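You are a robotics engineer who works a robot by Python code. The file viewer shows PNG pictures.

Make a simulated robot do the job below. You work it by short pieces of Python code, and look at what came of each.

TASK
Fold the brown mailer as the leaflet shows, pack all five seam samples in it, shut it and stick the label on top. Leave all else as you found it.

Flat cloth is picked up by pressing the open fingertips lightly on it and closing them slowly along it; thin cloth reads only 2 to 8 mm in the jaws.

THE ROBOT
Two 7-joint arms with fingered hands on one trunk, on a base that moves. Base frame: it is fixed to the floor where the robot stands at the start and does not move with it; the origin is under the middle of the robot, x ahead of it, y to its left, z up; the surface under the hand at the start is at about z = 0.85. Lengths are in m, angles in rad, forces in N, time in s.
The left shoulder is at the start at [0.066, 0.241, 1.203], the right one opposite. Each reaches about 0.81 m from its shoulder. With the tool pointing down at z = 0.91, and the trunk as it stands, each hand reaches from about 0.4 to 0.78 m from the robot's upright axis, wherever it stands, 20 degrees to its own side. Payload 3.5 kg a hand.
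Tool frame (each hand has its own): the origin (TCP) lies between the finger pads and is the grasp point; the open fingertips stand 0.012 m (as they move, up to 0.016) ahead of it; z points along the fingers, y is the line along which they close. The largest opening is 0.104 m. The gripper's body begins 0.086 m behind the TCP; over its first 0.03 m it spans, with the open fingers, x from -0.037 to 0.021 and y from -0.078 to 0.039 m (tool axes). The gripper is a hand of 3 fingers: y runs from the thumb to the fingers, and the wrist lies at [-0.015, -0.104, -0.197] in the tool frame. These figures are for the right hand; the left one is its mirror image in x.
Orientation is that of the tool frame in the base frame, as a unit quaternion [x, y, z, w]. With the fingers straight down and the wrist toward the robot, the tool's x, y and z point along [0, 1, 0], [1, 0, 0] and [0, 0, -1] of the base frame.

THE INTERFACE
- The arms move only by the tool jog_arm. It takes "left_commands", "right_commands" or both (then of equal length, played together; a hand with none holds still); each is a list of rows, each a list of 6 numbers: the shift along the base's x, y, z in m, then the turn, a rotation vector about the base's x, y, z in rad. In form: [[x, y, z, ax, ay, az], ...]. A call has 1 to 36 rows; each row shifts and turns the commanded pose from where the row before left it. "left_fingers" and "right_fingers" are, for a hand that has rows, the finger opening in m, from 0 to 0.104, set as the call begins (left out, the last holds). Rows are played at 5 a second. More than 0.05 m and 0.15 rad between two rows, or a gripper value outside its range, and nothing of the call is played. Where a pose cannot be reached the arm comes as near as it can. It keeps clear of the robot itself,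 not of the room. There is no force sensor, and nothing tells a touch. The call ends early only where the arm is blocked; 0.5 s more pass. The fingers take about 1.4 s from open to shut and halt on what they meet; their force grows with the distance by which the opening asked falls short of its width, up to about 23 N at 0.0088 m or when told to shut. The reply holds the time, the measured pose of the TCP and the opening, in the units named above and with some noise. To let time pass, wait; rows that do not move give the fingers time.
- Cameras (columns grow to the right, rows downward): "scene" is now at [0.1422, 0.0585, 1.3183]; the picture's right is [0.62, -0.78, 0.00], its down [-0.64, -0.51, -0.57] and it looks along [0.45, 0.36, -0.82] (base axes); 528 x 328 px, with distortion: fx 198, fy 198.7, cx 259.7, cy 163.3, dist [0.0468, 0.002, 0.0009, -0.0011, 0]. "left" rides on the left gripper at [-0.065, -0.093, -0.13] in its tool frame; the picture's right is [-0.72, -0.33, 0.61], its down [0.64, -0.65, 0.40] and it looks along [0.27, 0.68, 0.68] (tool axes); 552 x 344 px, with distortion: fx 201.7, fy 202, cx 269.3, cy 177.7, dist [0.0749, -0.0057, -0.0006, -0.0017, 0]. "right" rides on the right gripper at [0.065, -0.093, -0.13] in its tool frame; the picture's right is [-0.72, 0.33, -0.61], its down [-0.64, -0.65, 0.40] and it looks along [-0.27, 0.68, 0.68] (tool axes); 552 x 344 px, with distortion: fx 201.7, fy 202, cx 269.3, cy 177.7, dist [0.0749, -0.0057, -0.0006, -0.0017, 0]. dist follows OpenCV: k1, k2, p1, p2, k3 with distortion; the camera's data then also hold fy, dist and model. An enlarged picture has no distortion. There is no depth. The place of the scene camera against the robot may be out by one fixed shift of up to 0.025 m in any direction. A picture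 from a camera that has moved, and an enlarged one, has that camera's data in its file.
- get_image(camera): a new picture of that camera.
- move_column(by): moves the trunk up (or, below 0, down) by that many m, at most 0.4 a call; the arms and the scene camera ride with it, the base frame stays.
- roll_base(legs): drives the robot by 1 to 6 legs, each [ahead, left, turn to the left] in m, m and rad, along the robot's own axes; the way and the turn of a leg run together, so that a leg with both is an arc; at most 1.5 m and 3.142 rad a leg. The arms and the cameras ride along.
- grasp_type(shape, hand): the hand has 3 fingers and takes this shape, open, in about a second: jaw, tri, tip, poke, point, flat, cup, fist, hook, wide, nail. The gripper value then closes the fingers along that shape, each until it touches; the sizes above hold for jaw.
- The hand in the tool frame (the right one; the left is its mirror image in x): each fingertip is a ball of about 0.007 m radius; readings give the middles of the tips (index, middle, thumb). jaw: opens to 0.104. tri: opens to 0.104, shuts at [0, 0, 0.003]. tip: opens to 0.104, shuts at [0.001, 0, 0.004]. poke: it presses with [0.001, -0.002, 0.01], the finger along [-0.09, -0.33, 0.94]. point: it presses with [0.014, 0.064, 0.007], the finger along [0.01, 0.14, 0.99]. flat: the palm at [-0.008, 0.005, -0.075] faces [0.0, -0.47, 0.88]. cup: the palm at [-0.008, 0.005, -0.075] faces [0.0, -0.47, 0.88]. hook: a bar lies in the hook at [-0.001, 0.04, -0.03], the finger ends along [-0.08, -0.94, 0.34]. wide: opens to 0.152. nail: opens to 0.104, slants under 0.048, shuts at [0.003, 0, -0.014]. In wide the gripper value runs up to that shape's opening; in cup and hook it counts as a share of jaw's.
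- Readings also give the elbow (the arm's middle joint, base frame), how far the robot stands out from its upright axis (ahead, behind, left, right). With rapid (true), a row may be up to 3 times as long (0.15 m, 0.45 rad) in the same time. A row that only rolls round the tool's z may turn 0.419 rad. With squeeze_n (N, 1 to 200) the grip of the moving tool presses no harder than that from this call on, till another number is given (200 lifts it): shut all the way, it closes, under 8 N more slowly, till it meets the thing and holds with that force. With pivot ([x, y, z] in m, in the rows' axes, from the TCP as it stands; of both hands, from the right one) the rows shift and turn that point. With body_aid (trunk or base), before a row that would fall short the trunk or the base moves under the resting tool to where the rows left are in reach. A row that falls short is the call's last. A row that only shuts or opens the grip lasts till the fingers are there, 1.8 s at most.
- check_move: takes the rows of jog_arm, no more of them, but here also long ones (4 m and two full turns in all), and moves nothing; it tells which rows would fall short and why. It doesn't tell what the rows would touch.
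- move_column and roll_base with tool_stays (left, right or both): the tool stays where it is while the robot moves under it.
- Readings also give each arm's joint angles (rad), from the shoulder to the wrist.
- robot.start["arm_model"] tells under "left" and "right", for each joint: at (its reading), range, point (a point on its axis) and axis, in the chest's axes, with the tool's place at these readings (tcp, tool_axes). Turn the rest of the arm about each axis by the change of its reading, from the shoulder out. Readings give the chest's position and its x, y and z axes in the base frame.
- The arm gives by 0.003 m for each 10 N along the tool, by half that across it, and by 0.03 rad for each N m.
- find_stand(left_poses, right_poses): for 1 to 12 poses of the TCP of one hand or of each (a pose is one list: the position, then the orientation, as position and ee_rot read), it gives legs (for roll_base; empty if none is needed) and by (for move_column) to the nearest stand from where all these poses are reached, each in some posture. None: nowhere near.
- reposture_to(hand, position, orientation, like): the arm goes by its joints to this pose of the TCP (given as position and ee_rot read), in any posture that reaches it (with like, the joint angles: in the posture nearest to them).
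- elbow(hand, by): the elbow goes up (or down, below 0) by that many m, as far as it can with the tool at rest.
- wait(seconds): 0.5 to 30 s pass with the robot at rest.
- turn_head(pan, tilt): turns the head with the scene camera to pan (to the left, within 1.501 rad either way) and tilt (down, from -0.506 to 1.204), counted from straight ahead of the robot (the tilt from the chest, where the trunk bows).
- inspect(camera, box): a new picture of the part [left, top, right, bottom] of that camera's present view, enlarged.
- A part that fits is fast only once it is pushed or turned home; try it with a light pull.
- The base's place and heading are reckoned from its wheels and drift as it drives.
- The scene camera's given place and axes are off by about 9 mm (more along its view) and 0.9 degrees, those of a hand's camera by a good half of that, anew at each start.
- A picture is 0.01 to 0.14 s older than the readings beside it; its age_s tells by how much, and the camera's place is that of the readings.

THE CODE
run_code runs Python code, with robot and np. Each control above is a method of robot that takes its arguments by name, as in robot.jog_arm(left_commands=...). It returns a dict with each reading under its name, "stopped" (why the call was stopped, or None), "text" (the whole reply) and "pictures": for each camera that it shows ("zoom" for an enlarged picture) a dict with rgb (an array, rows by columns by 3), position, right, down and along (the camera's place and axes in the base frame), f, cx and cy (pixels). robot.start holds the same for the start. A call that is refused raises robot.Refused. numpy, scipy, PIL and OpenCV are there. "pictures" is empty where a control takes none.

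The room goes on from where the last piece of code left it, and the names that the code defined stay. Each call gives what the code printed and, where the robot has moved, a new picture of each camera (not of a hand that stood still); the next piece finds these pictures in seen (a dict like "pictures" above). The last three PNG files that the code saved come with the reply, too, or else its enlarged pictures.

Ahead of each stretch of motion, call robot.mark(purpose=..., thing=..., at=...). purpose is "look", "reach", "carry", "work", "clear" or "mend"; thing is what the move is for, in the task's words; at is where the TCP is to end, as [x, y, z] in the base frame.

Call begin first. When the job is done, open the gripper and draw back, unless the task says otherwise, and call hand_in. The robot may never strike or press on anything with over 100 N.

Request:
begin()

```text
The code runs in /workdir/runs/start0.
clock: 0.0
left_position: [0.3121, 0.4355, 0.9759]
left_ee_rot: [0.707, 0.707, -0.001, 0.001]
left_width: 0.1036
left_shape: jaw
left_fingertips: [[-0.0064, 0.0583, 0.0033], [0.0111, 0.0589, 0.0041], [-0.0002, -0.0583, 0.0015]]
left_joint angles: [-0.463, 0.773, 0.951, 2.435, 1.129, -1.515, 0.154]
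left_elbow: [-0.0326, 0.4695, 1.0267]
right_position: [0.5092, 0.0282, 1.0724]
right_ee_rot: [0.707, 0.708, 0.0, 0.001]
right_width: 0.1036
right_shape: jaw
right_fingertips: [[0.0061, 0.0576, 0.0029], [-0.0101, 0.0592, 0.0044], [0.0, -0.0587, 0.0019]]
right_joint angles: [1.63, 0.131, -1.278, 1.688, 0.873, -1.784, 1.37]
right_elbow: [0.366, -0.2512, 1.1909]
trunk travel left (down, up): [-0.3, 0.454]
robot x, y, heading: [0.0014, 0.0024, -0.006]
stands out: [0.585, 0.24, 0.54, 0.31]
chest position: [0.0459, -0.0002, 1.2064]
chest axes: [[0.9919, 0.0, -0.1273], [0.0, 1.0, 0.0], [0.1273, 0.0, 0.9919]]
head pan, tilt: [0.675, 0.962]
at 0 s; pictures: scene, right, left
```

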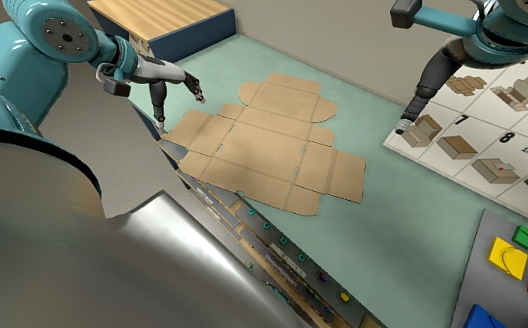

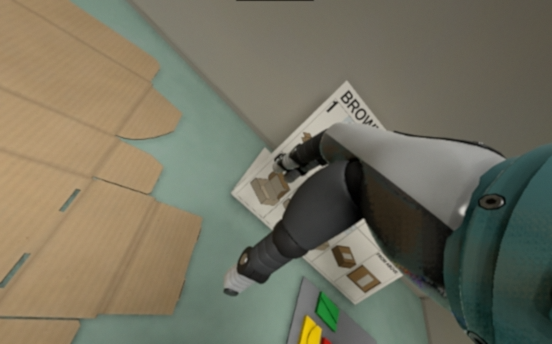

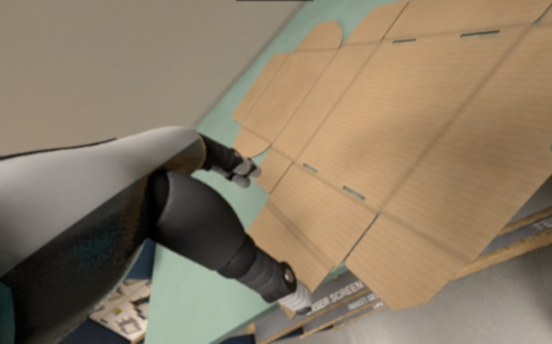

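```python
import json
s=robot.start
for k,v in s.items():
    if k not in('pictures','text'): print(k, v)
for k,v in s['pictures'].items():
    print(k,{a:(b if a!='rgb' else b.shape) for a,b in v.items()})
r=robot.inspect(camera='scene',box=[140,50,390,230])
r2=robot.inspect(camera='scene',box=[370,40,528,220])
print({a:(b if a!='rgb' else b.shape) for a,b in r['pictures']['zoom'].items()})
print(r['text'])
```

```text
stopped None
clock 0.0
left_position [0.3121, 0.4355, 0.9759]
left_ee_rot [0.707, 0.707, -0.001, 0.001]
left_width 0.1036
left_shape jaw
left_fingertips [[-0.0064, 0.0583, 0.0033], [0.0111, 0.0589, 0.0041], [-0.0002, -0.0583, 0.0015]]
left_joint angles [-0.463, 0.773, 0.951, 2.435, 1.129, -1.515, 0.154]
left_elbow [-0.0326, 0.4695, 1.0267]
right_position [0.5092, 0.0282, 1.0724]
right_ee_rot [0.707, 0.708, 0.0, 0.001]
right_width 0.1036
right_shape jaw
right_fingertips [[0.0061, 0.0576, 0.0029], [-0.0101, 0.0592, 0.0044], [0.0, -0.0587, 0.0019]]
right_joint angles [1.63, 0.131, -1.278, 1.688, 0.873, -1.784, 1.37]
right_elbow [0.366, -0.2512, 1.1909]
trunk travel left (down, up) [-0.3, 0.454]
robot x, y, heading [0.0014, 0.0024, -0.006]
stands out [0.585, 0.24, 0.54, 0.31]
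chest position [0.0459, -0.0002, 1.2064]
chest axes [[0.9919, 0.0, -0.1273], [0.0, 1.0, 0.0], [0.1273, 0.0, 0.9919]]
head pan, tilt [0.675, 0.962]
arm_model {'left': {'at': [-0.46251, 0.77283, 0.95138, 2.43508, 1.12923, -1.51512, 0.15324], 'range': [[-1.15192, 2.96706], [-0.40143, 2.56563], [-2.56563, 2.56563], [0.03491, 2.51327], [-2.86234, 2.86234], [-2.00713, 2.00713], [-3.00197, 3.00197]], 'point': [[0.02, 0.1735, 0.0], [0.02, 0.2405, 0.0], [-0.0089, 0.3037, -0.058], [-0.0541, 0.4678, -0.1861], [0.0232, 0.48, -0.1347], [0.1642, 0.4511, -0.0118], [0.2026, 0.4511, -0.0511]], 'axis': [[0.0, -1.0, 0.0], [0.8949, 0.0, -0.4462], [0.3195, -0.6981, 0.6407], [0.5478, -0.4157, -0.726], [-0.745, 0.1525, -0.6494], [-0.1101, -0.9883, -0.1058], [-0.6984, 0.0012, 0.7157]], 'slides': [False, False, False, False, False, False, False], 'tcp': [0.2928, 0.4358, -0.1941], 'tool_axes': [[0.0008, 1.0, -0.0008], [0.9919, -0.0007, 0.127], [0.127, -0.0009, -0.9919]]}, 'right': {'at': [1.63049, 0.1316, -1.27793, 1.68738, 0.87232, -1.78338, 1.37008], 'range': [[-1.15192, 2.96706], [-0.40143, 2.56563], [-2.56563, 2.56563], [0.03491, 2.51327], [-2.86234, 2.86234], [-2.00713, 2.00713], [-3.00197, 3.00197]], 'point': [[0.02, -0.1735, 0.0], [0.02, -0.2405, 0.0], [0.1095, -0.2524, 0.0054], [0.3216, -0.2528, 0.0263], [0.3495, -0.1681, 0.0546], [0.3481, 0.0133, 0.1088], [0.3865, 0.0133, 0.0695]], 'axis': [[0.0, -1.0, 0.0], [0.0597, 0.0, -0.9982], [0.9896, -0.1312, 0.0592], [-0.0949, -0.2862, 0.9535], [-0.0076, 0.958, 0.2868], [0.7013, -0.1993, 0.6844], [0.6984, -0.0004, -0.7157]], 'slides': [False, False, False, False, False, False, False], 'tcp': [0.4767, 0.0283, -0.0735], 'tool_axes': [[0.0002, 1.0, -0.0003], [0.9919, -0.0002, 0.127], [0.127, -0.0003, -0.9919]]}}
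scene {'position': array([0.1422, 0.0585, 1.3183]), 'right': array([ 0.6247, -0.7809,  0.    ]), 'down': array([-0.6405, -0.5123, -0.5721]), 'along': array([ 0.4467,  0.3573, -0.8202]), 'f': 198.0, 'cx': 259.7, 'cy': 163.3, 'fy': 198.7, 'dist': array([ 0.0468,  0.002 ,  0.0009, -0.0011,  0.    ]), 'model': 'radial', 'age_s': 0.083, 'rgb': (328, 528, 3)}
right {'position': array([0.4165, 0.0923, 1.2022]), 'right': array([ 0.3253, -0.7186,  0.6147]), 'down': array([-0.6528, -0.6409, -0.4038]), 'along': array([ 0.6841, -0.2699, -0.6776]), 'f': 201.7, 'cx': 269.3, 'cy': 177.7, 'fy': 202.0, 'dist': array([ 0.0749, -0.0057, -0.0006, -0.0017,  0.    ]), 'model': 'radial', 'age_s': 0.099, 'rgb': (344, 552, 3)}
left {'position': array([0.2194, 0.3703, 1.1044]), 'right': array([-0.3284, -0.7204, -0.611 ]), 'down': array([-0.6532,  0.6403, -0.404 ]), 'along': array([ 0.6823,  0.2665, -0.6808]), 'f': 201.7, 'cx': 269.3, 'cy': 177.7, 'fy': 202.0, 'dist': array([ 0.0749, -0.0057, -0.0006, -0.0017,  0.    ]), 'model': 'radial', 'age_s': 0.088, 'rgb': (344, 552, 3)}
{'position': array([0.1422, 0.0585, 1.3183]), 'right': array([ 0.6247, -0.7809,  0.    ]), 'down': array([-0.6405, -0.5123, -0.5721]), 'along': array([ 0.4467,  0.3573, -0.8202]), 'f': 366.5, 'cx': 254.2, 'cy': 206.1, 'age_s': 0.083, 'rgb': (328, 528, 3)}
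1.85 times; it has an f, cx and cy of its own
at 0 s; pictures: 002_zoom.png, 003_zoom.png
```

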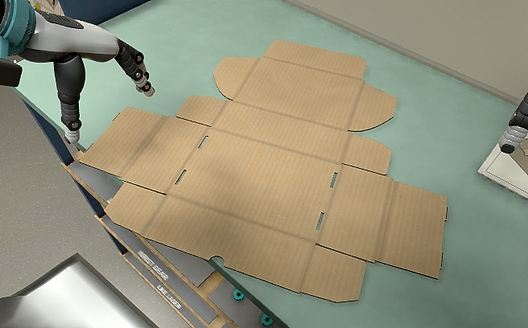

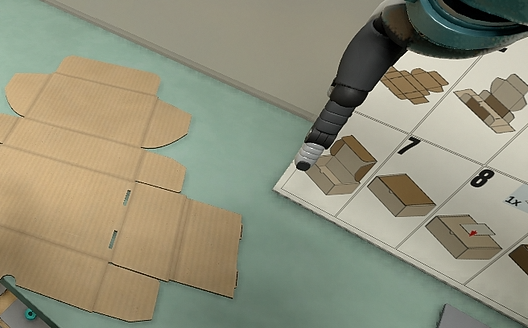

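```python
robot.mark(purpose='look',thing='leaflet and seam samples',at=[0.5092,0.0282,1.0724])
r=robot.turn_head(pan=-0.35,tilt=0.85)
print(r['text'])
```

```text
clock: 1.7
left_position: [0.3121, 0.4355, 0.9759]
left_ee_rot: [0.707, 0.707, -0.001, 0.001]
left_width: 0.1036
left_shape: jaw
left_fingertips: [[-0.0064, 0.0583, 0.0033], [0.0111, 0.0589, 0.0041], [-0.0002, -0.0583, 0.0015]]
left_joint angles: [-0.463, 0.773, 0.951, 2.435, 1.129, -1.515, 0.154]
left_elbow: [-0.0326, 0.4695, 1.0267]
right_position: [0.5092, 0.0282, 1.0724]
right_ee_rot: [0.707, 0.708, 0.0, 0.001]
right_width: 0.1036
right_shape: jaw
right_fingertips: [[0.0061, 0.0576, 0.0029], [-0.0101, 0.0592, 0.0044], [0.0, -0.0587, 0.0019]]
right_joint angles: [1.63, 0.131, -1.278, 1.688, 0.873, -1.784, 1.37]
right_elbow: [0.366, -0.2512, 1.1909]
trunk travel left (down, up): [-0.3, 0.454]
robot x, y, heading: [0.0014, 0.0024, -0.006]
stands out: [0.585, 0.24, 0.54, 0.31]
chest position: [0.0459, -0.0002, 1.2064]
chest axes: [[0.9919, 0.0, -0.1273], [0.0, 1.0, 0.0], [0.1273, 0.0, 0.9919]]
head pan, tilt: [-0.351, 0.852]
at 2 s; pictures: scene
```

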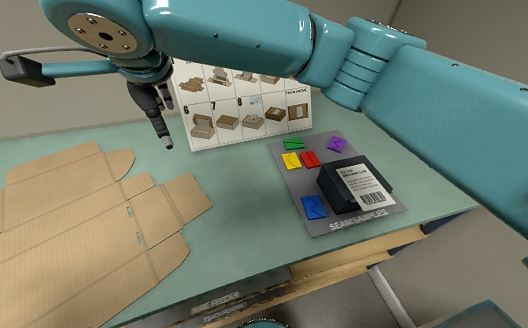

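```python
from PIL import Image
import cv2
def save(p,name,scale=2):
    im=Image.fromarray(p['rgb']); im=im.resize((int(im.width*scale),int(im.height*scale)),Image.LANCZOS); im.save(name)
def zoom(cam,box,name=None,scale=2):
    r=robot.inspect(camera=cam,box=[int(b) for b in box]); p=r['pictures']['zoom']
    if name: save(p,name,scale)
    return p
z1=zoom('scene',[170,50,260,155],'a.png')
z2=zoom('scene',[230,55,330,145],'b.png')
z3=zoom('scene',[260,120,420,240],'c.png')
S0=s['pictures']['scene']; S1=seen['scene']
```

```text
at 2 s; pictures: a.png, b.png, c.png
```

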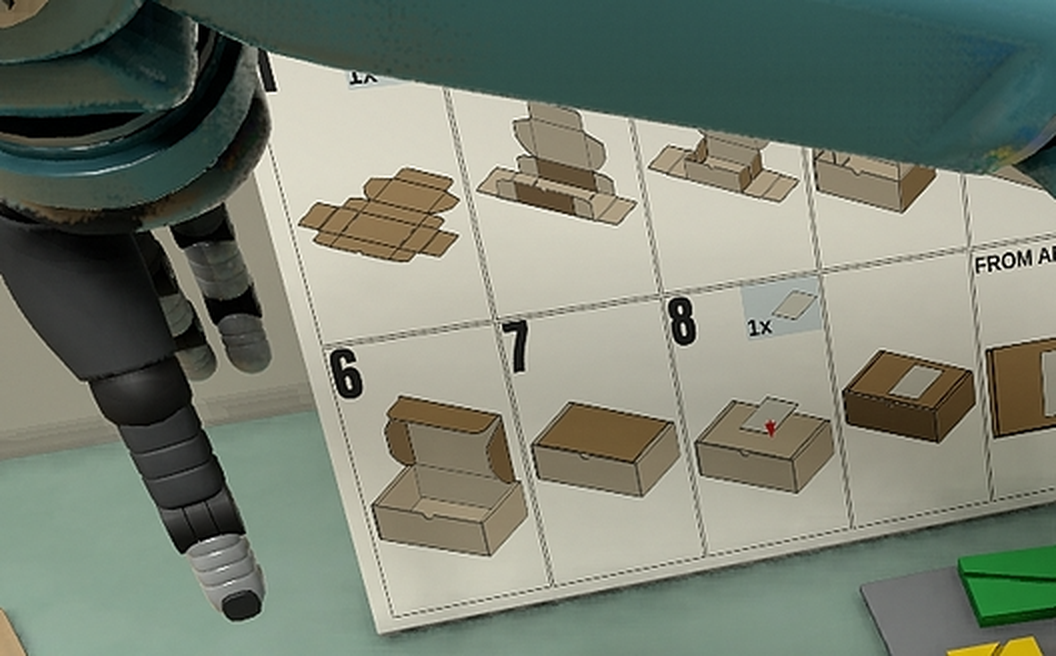

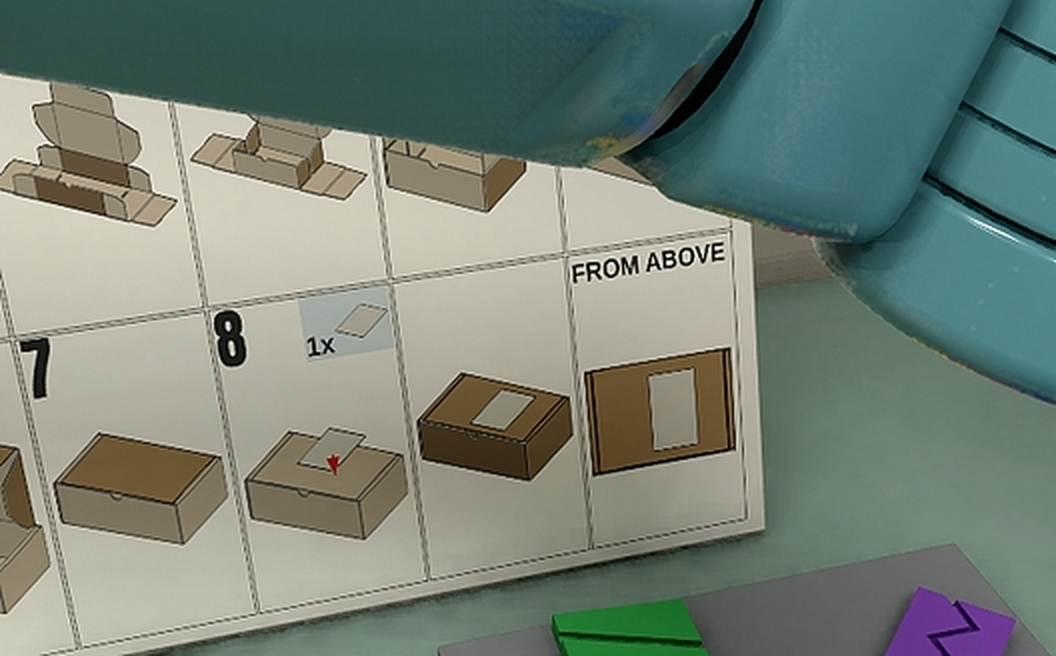

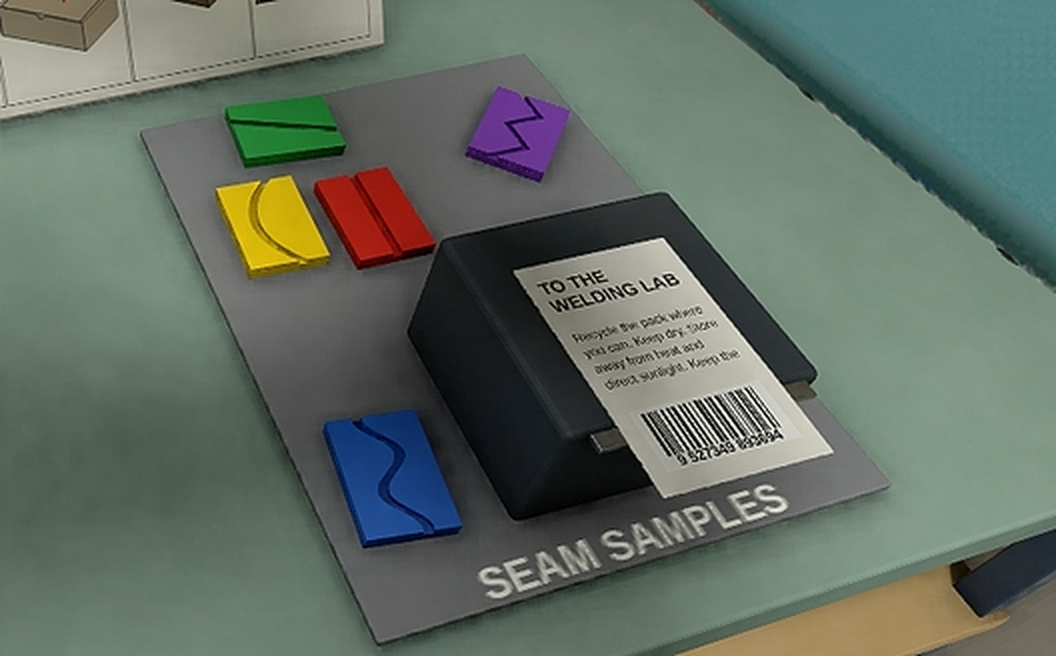

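```python
def ray(p,u,v):
    f=p['f']; fy=p.get('fy',f)
    if 'dist' in p and p['dist'] is not None:
        K=np.array([[f,0,p['cx']],[0,fy,p['cy']],[0,0,1.]])
        xy=cv2.undistortPoints(np.array([[[u,v]]],float),K,np.array(p['dist'],float))[0,0]
    else: xy=np.array([(u-p['cx'])/f,(v-p['cy'])/fy])
    d=np.array(p['right'])*xy[0]+np.array(p['down'])*xy[1]+np.array(p['along'])
    return np.array(p['position'],float),d/np.linalg.norm(d)
def onz(p,u,v,z=0.85):
    o,d=ray(p,u,v); return o+d*(z-o[2])/d[2]
def proj(p,X):
    X=np.atleast_2d(np.array(X,float))-np.array(p['position'])
    c=np.stack([X@np.array(p['right']),X@np.array(p['down']),X@np.array(p['along'])],1)
    x=c[:,0]/c[:,2]; y=c[:,1]/c[:,2]
    if 'dist' in p and p['dist'] is not None:
        k1,k2,p1,p2,k3=p['dist']; r2=x*x+y*y; k=1+k1*r2+k2*r2**2+k3*r2**3
        x,y=x*k+2*p1*x*y+p2*(r2+2*x*x), y*k+p1*(r2+2*y*y)+2*p2*x*y
    return np.stack([p['f']*x+p['cx'],p.get('fy',p['f'])*y+p['cy']],1)
def tri(obs):
    A=np.zeros((3,3));b=np.zeros(3);R=[]
    for p,u,v in obs:
        o,d=ray(p,u,v);M=np.eye(3)-np.outer(d,d);A+=M;b+=M@o;R.append((M,o))
    X=np.linalg.solve(A,b); return X,[round(float(np.linalg.norm(M@(X-o))),4) for M,o in R]
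def ortho(p,xr,yr,z=0.85,res=0.001,grid=0.05):
    xs=np.arange(xr[1],xr[0],-res); ys=np.arange(yr[1],yr[0],-res)
    XX,YY=np.meshgrid(xs,ys,indexing='ij')
    P=np.stack([XX.ravel(),YY.ravel(),np.full(XX.size,z)],1)
    uv=proj(p,P).astype(np.float32)
    dep=(P-np.array(p['position']))@np.array(p['along']); uv[dep<0.02]=-10
    im=cv2.remap(p['rgb'],uv[:,0].reshape(XX.shape),uv[:,1].reshape(XX.shape),cv2.INTER_CUBIC)
    im=np.ascontiguousarray(im)
    if grid:
        ov=im.copy()
        for x in np.arange(np.ceil(xr[0]/grid)*grid,xr[1],grid):
            r=int(round((xr[1]-x)/res)); cv2.line(ov,(0,r),(im.shape[1],r),(0,0,255),1); cv2.putText(im,'%.2f'%x,(0,r-2),0,0.4,(255,0,0),1); cv2.putText(ov,'%.2f'%x,(0,r-2),0,0.4,(255,0,0),1)
        for y in np.arange(np.ceil(yr[0]/grid)*grid,yr[1],grid):
            c=int(round((yr[1]-y)/res)); cv2.line(ov,(c,0),(c,im.shape[0]),(0,0,255),1); cv2.putText(im,'%.2f'%y,(c+2,10),0,0.4,(255,0,0),1); cv2.putText(ov,'%.2f'%y,(c+2,10),0,0.4,(255,0,0),1)
        im=cv2.addWeighted(im,0.75,ov,0.25,0)
    return im
Z0=r0=None
PL0=s['pictures']['left']; PR0=s['pictures']['right']
im=ortho(S0,(0.15,0.85),(-0.15,0.65),res=0.0008); Image.fromarray(im).save('a.png')
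im=ortho(PL0,(0.15,0.85),(-0.15,0.65),res=0.0008); Image.fromarray(im).save('b.png')
im=ortho(PR0,(0.15,0.85),(-0.15,0.65),res=0.0008); Image.fromarray(im).save('c.png')
```

```text
at 2 s; pictures: a.png, b.png, c.png
```

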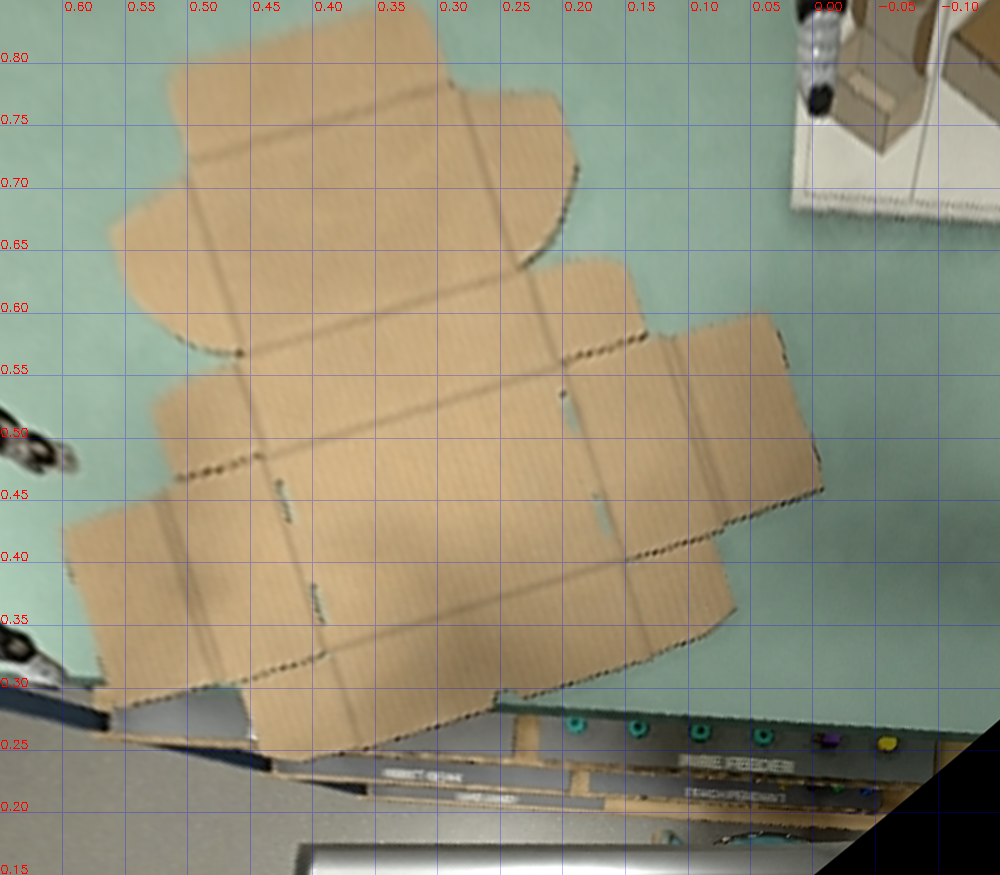

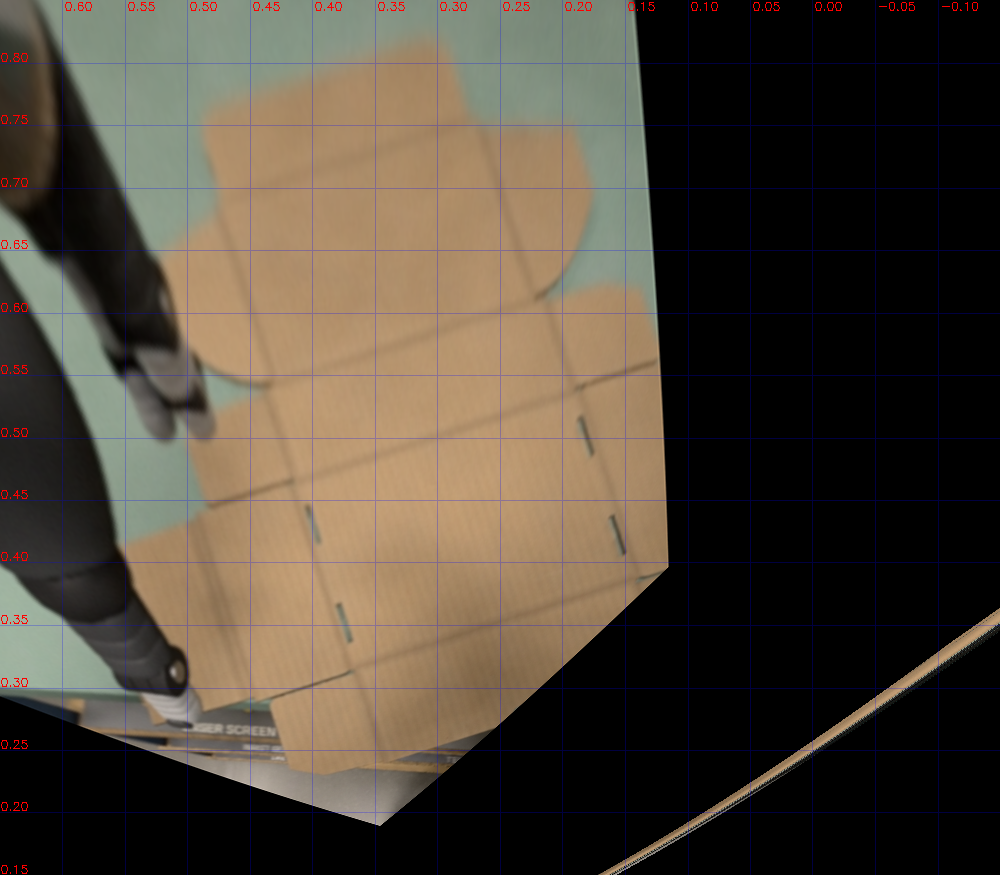

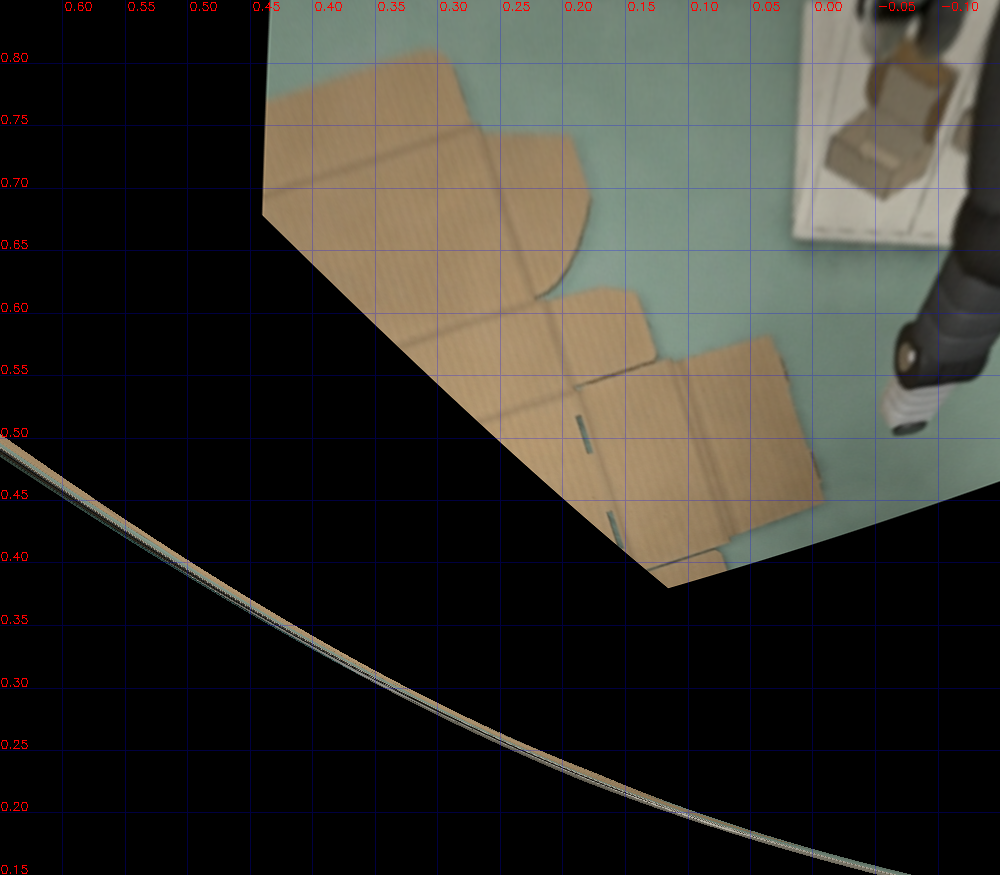

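```python
zA=zoom('right',[60,170,220,330],'a.png')
zB=zoom('left',[230,130,430,330],'b.png')
zC=zoom('scene',[110,130,220,290],'c.png')
```

```text
at 2 s; pictures: a.png, b.png, c.png
```

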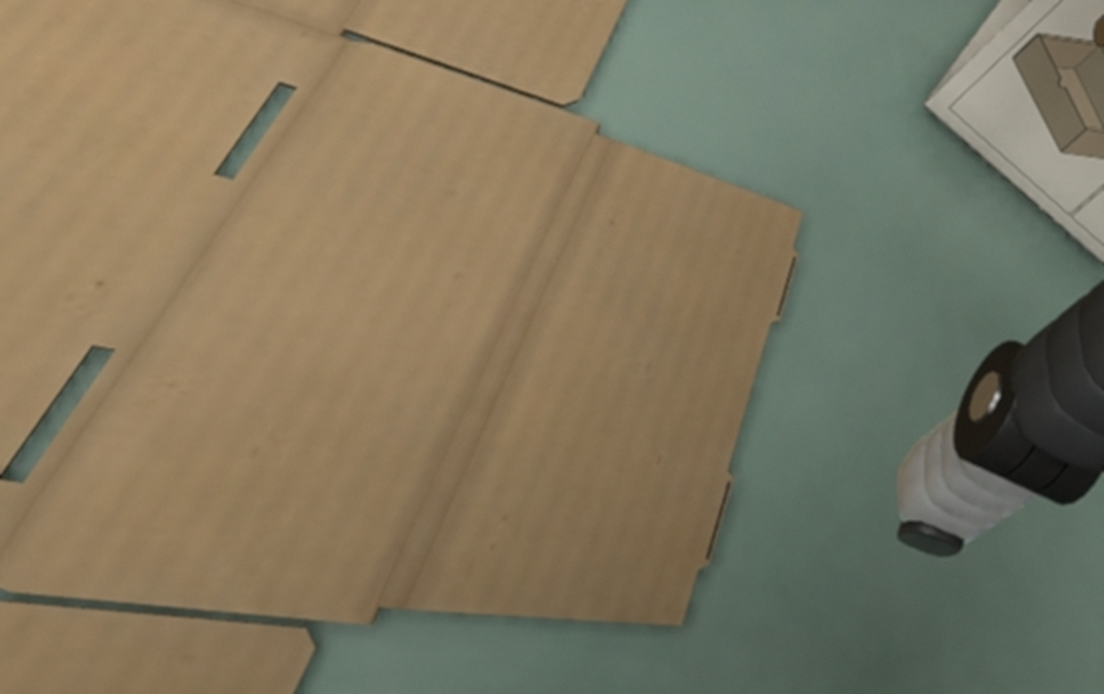

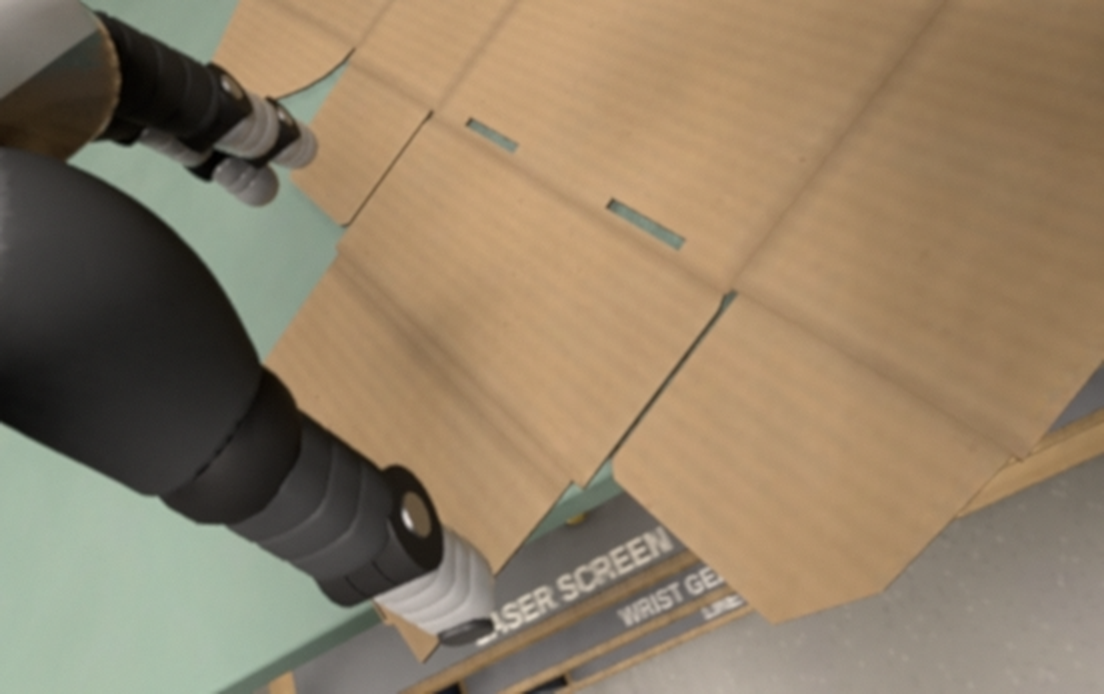

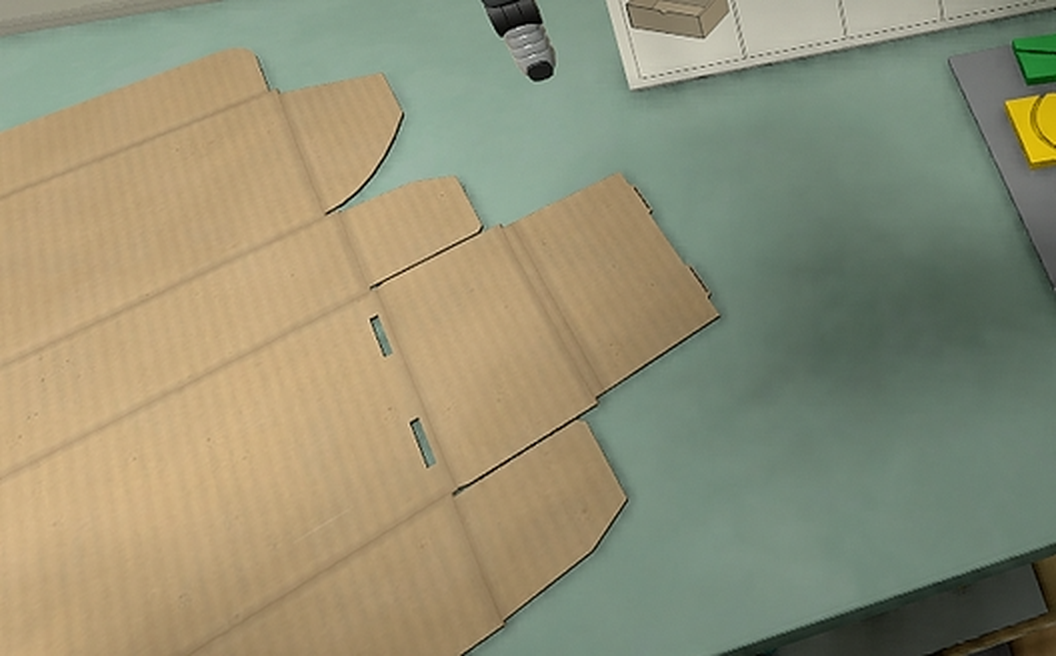

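```python
def tiles(cam,box,k=3.5):
    W,H=(528,328) if cam=='scene' else (552,344)
    w,h=W/k,H/k; out=[]
    nx=max(1,int(np.ceil((box[2]-box[0]-w)/(w*0.88)))+1); ny=max(1,int(np.ceil((box[3]-box[1]-h)/(h*0.88)))+1)
    for x0 in (np.linspace(box[0],box[2]-w,nx) if nx>1 else [(box[0]+box[2]-w)/2]):
        for y0 in (np.linspace(box[1],box[3]-h,ny) if ny>1 else [(box[1]+box[3]-h)/2]):
            x0=min(max(x0,0),W-w); y0=min(max(y0,0),H-h)
            out.append(zoom(cam,[x0,y0,x0+w,y0+h]))
    return out
def sample(ps,P):
    out=np.zeros((len(P),3),np.uint8); best=np.full(len(P),-1e9)
    for p in ps:
        uv=proj(p,P); H,W=p['rgb'].shape[:2]
        dep=(P-np.array(p['position']))@np.array(p['along'])
        m=np.minimum(np.minimum(uv[:,0],W-1-uv[:,0]),np.minimum(uv[:,1],H-1-uv[:,1])); m[dep<0.02]=-1
        sel=(m>=0)&(m>best)
        if not sel.any(): continue
        q=uv[sel].astype(np.float32); n=len(q); pad=(-n)%1000
        q=np.vstack([q,np.zeros((pad,2),np.float32)]).reshape(-1,1000,2)
        out[sel]=cv2.remap(p['rgb'],q[...,0],q[...,1],cv2.INTER_CUBIC).reshape(-1,3)[:n]; best[sel]=m[sel]
    return out
def mortho(ps,xr,yr,z=0.85,res=0.001,grid=0.05,name=None):
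    xs=np.arange(xr[1],xr[0],-res); ys=np.arange(yr[1],yr[0],-res)
    XX,YY=np.meshgrid(xs,ys,indexing='ij')
    P=np.stack([XX.ravel(),YY.ravel(),np.full(XX.size,z)],1)
    im=np.ascontiguousarray(sample(ps,P).reshape(XX.shape+(3,)))
    if grid:
        ov=im.copy()
        for x in np.arange(np.ceil(xr[0]/grid)*grid,xr[1],grid):
            r=int(round((xr[1]-x)/res)); cv2.line(ov,(0,r),(im.shape[1],r),(0,0,255),1)
            for t in(im,ov): cv2.putText(t,'%.2f'%x,(0,r-2),0,0.4,(255,0,0),1)
        for y in np.arange(np.ceil(yr[0]/grid)*grid,yr[1],grid):
            c=int(round((yr[1]-y)/res)); cv2.line(ov,(c,0),(c,im.shape[0]),(0,0,255),1)
            for t in(im,ov): cv2.putText(t,'%.2f'%y,(c+2,10),0,0.4,(255,0,0),1)
        im=cv2.addWeighted(im,0.85,ov,0.15,0)
    if name: Image.fromarray(im).save(name)
    return im
TL=tiles('left',[220,0,552,320],3)
TR=tiles('right',[0,0,260,344],3)
TS=tiles('scene',[0,120,240,328],3)
print(len(TL),len(TR),len(TS))
for T,n in((TL,'a.png'),(TR,'b.png'),(TS,'c.png')): mortho(T,(0.2,0.85),(-0.05,0.6),res=0.0005,name=n)
```

```text
8 8 6
at 2 s; pictures: a.png, b.png, c.png
```

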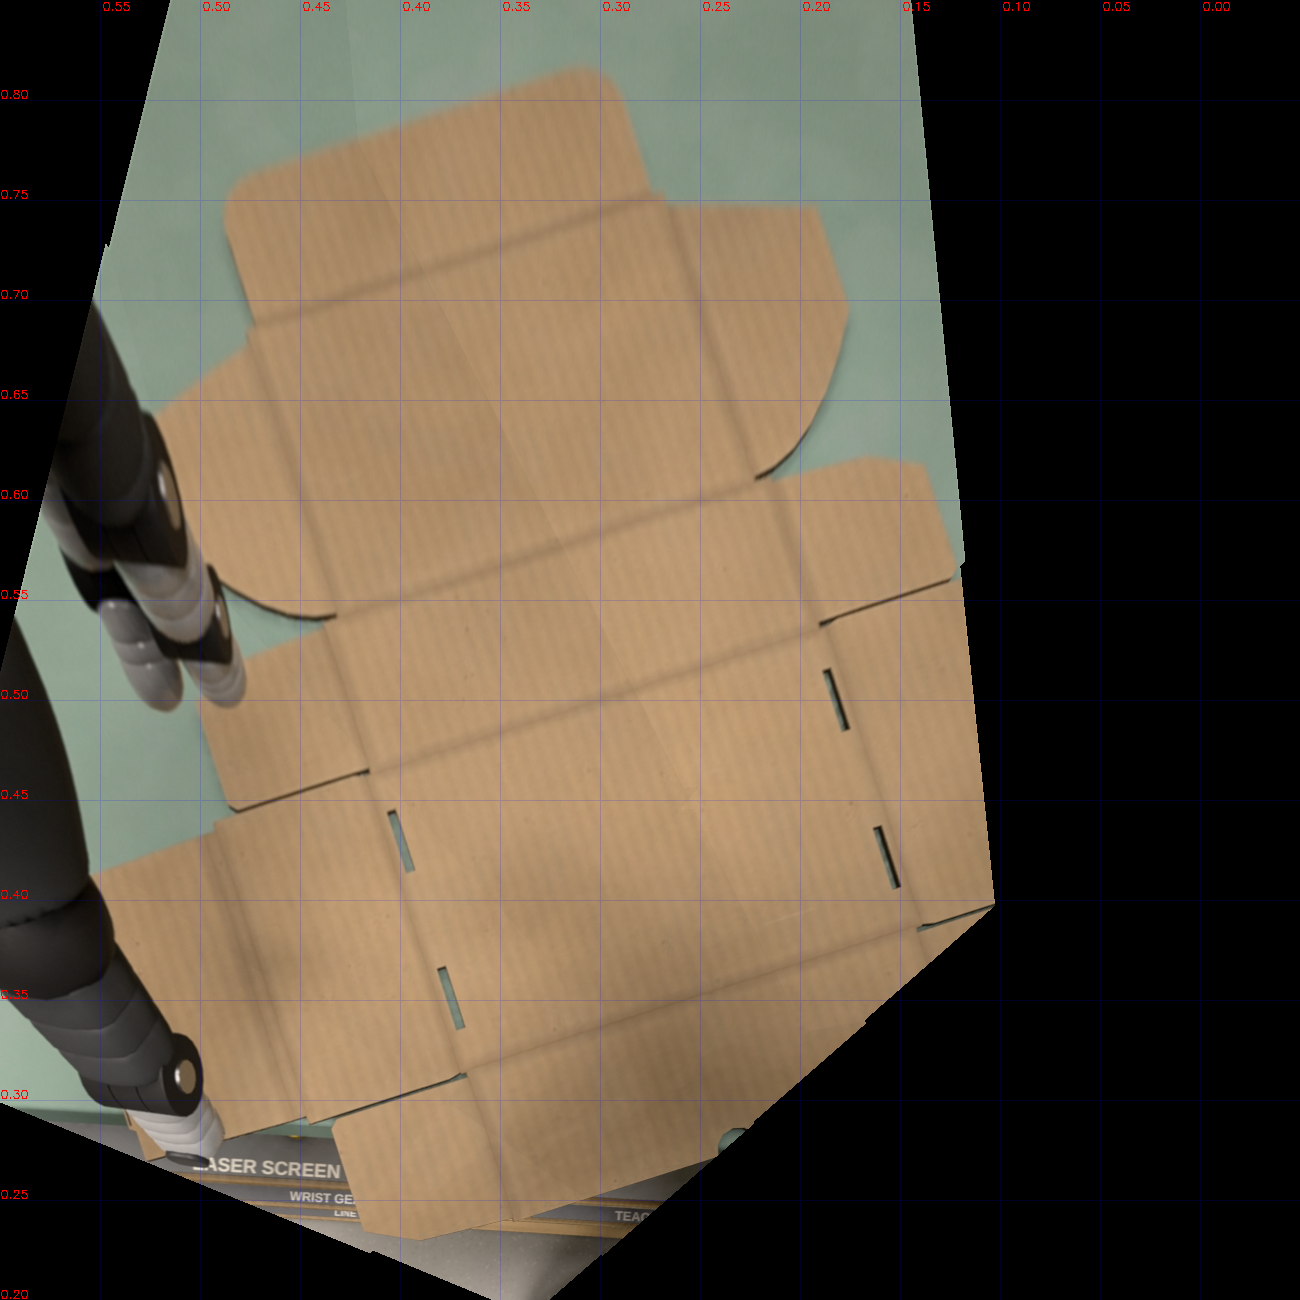

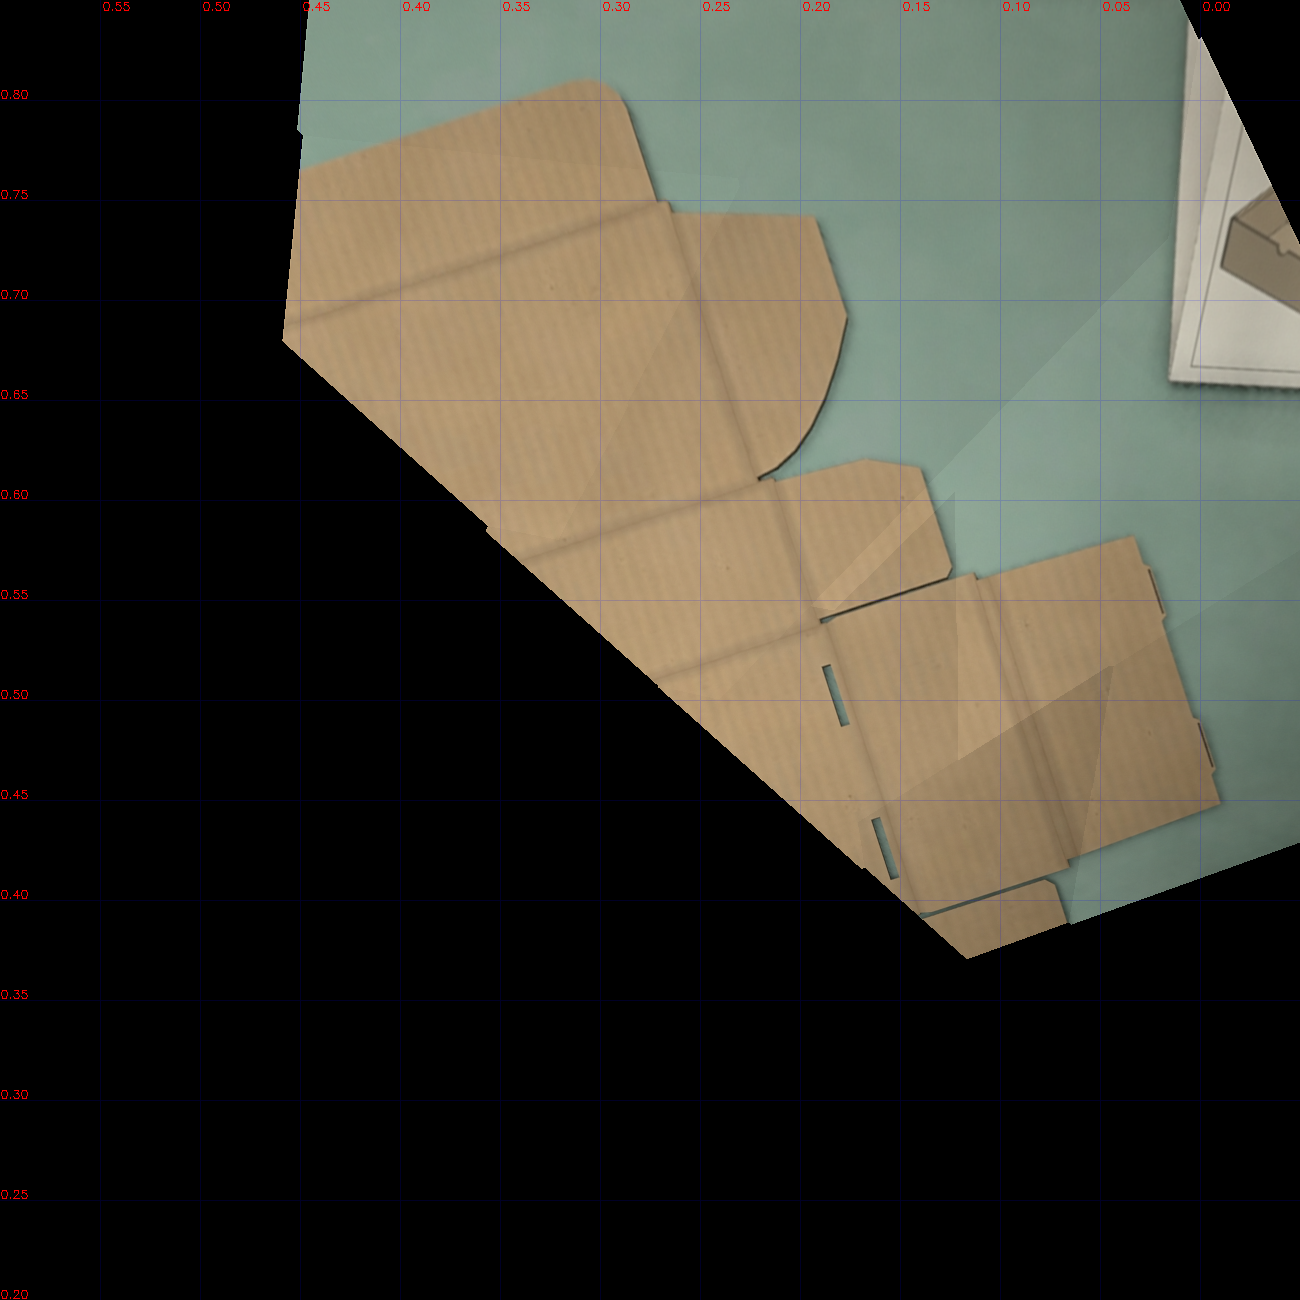

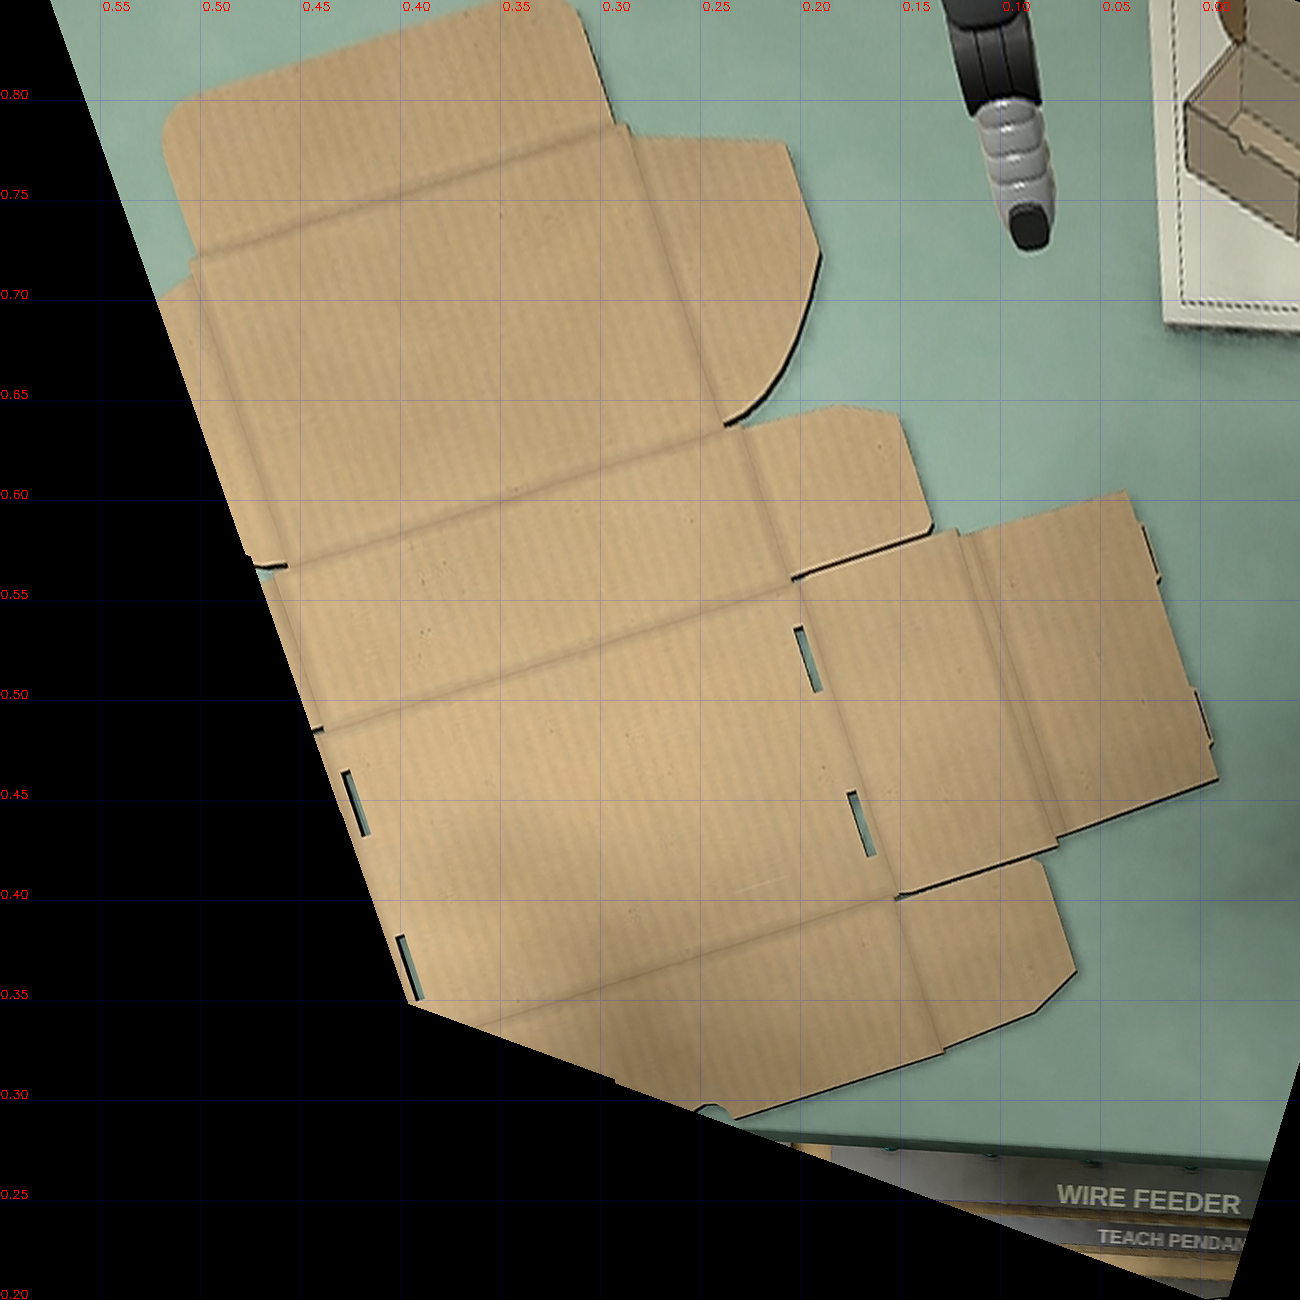

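```python
from scipy.optimize import least_squares
from scipy.spatial.transform import Rotation as Rot
def o2w(c,r,z=0.85): return np.array([0.85-r*0.0005,0.6-c*0.0005,z])
pts={ 'sLB':dict(L=(401.5,840.5),S=(356,803.5),flat=1),
'sLF':dict(L=(451,998),S=(410,967.5),flat=1),
'sRB':dict(L=(836.5,699.5),R=(835.5,695),S=(808,659),flat=1),
'sRF':dict(L=(886.5,857.5),R=(885,848.5),S=(861.5,824),flat=1),
'cBR':dict(L=(820,624),R=(820,621),S=(792,579),flat=1),
'cFR':dict(L=(918,929),R=(921,915),S=(896,898),flat=1),
'cBL':dict(L=(369,772),S=(323,729),flat=1),
'dRroot':dict(L=(756,478),R=(759,478),S=(724,424)),
'dLroot':dict(L=(336,616),S=(287,566)),
'lidR':dict(L=(664,193),R=(668,202),S=(628,125)),
'lidL':dict(L=(246,330),S=(190,262)),
'dR1':dict(L=(818,206),R=(815,217),S=(786,143)),
'dR2':dict(L=(850,310),R=(848,316),S=(822,254)),
'earBR':dict(L=(923,464),R=(921,468),S=(898,414)),
'owB':dict(R=(975,573),S=(957,528)),
'owF':dict(R=(1070,867),S=(1058,847)),
'iwB':dict(R=(1134,535),S=(1127,490)),
'iwF':dict(R=(1221,803),S=(1219,779)),
'earFR':dict(R=(1056,884),S=(1043,864)),
'leaf':dict(R=(1169,381),S=(1164,324)),
}
C0={'L':np.array(TL[0]['position']),'R':np.array(TR[0]['position']),'S':np.array(TS[0]['position'])}
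names=list(pts)
def res(x):
    out=[]; cam={k:x[6*i:6*i+6] for i,k in enumerate('LRS')}
    for k in 'LR': out+=list(cam[k][:3]/0.003)+list(cam[k][3:]/0.006)
    out+=list(cam['S'][:3]/0.015)+list(cam['S'][3:]/0.01)
    zt=x[18]; out.append((zt-0.8515)/0.003)
    for j,n in enumerate(names):
        X=x[19+3*j:22+3*j]
        for k in 'LRS':
            if k in pts[n]:
                d=o2w(*pts[n][k])-C0[k]; d=Rot.from_rotvec(cam[k][3:]).apply(d); o=C0[k]+cam[k][:3]
                Q=o+d*(X[2]-o[2])/d[2]; out+=list((Q-X)[:2]/0.0006)
        if pts[n].get('flat'): out.append((X[2]-zt)/0.0003)
    return np.array(out)
x0=np.r_[np.zeros(18),0.8515,np.concatenate([o2w(*(pts[n].get('L') or pts[n]['R'])) for n in names])]
so=least_squares(res,x0); x=so.x
np.set_printoptions(precision=4,suppress=True,linewidth=150)
print(so.cost, x[:18].reshape(3,6),x[18])
for j,n in enumerate(names): print(n,x[19+3*j:22+3*j])
```

```text
14.204929459650277 [[ 0.0033 -0.0012 -0.0018  0.0041  0.0036  0.0022]
 [-0.0033  0.0011  0.0046  0.0026  0.0033 -0.001 ]
 [ 0.0022  0.0011 -0.0202 -0.0036  0.0102  0.0042]] 0.8495419320843923
sLB [0.4301 0.3994 0.8496]
sLF [0.3524 0.3745 0.8495]
sRB [0.4993 0.1851 0.8497]
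sRF [0.4215 0.16   0.8496]
cBR [0.5368 0.193  0.8496]
cFR [0.387  0.1432 0.8493]
cBL [0.4646 0.4153 0.8495]
dRroot [0.6095 0.2246 0.8492]
dLroot [0.5419 0.4321 0.849 ]
lidR [0.7495 0.2702 0.849 ]
lidL [0.6845 0.4774 0.8484]
dR1 [0.7405 0.1952 0.8501]
dR2 [0.6906 0.1787 0.8494]
earBR [0.6145 0.1424 0.8497]
owB [0.5606 0.1145 0.8505]
owF [0.4119 0.0666 0.8484]
iwB [0.5801 0.0341 0.8494]
iwF [ 0.4444 -0.0101  0.8488]
earFR [0.4034 0.0737 0.8491]
leaf [0.6571 0.0166 0.8505]
at 2 s; pictures: none, as the robot has not moved
```

```python
z=zoom('scene',[140,105,200,160],'a.png',1.5)
z=zoom('right',[200,140,330,305],'b.png',2)
z=zoom('left',[190,130,300,200],'c.png',1.5)
```

```text
at 2 s; pictures: a.png, b.png, c.png
```

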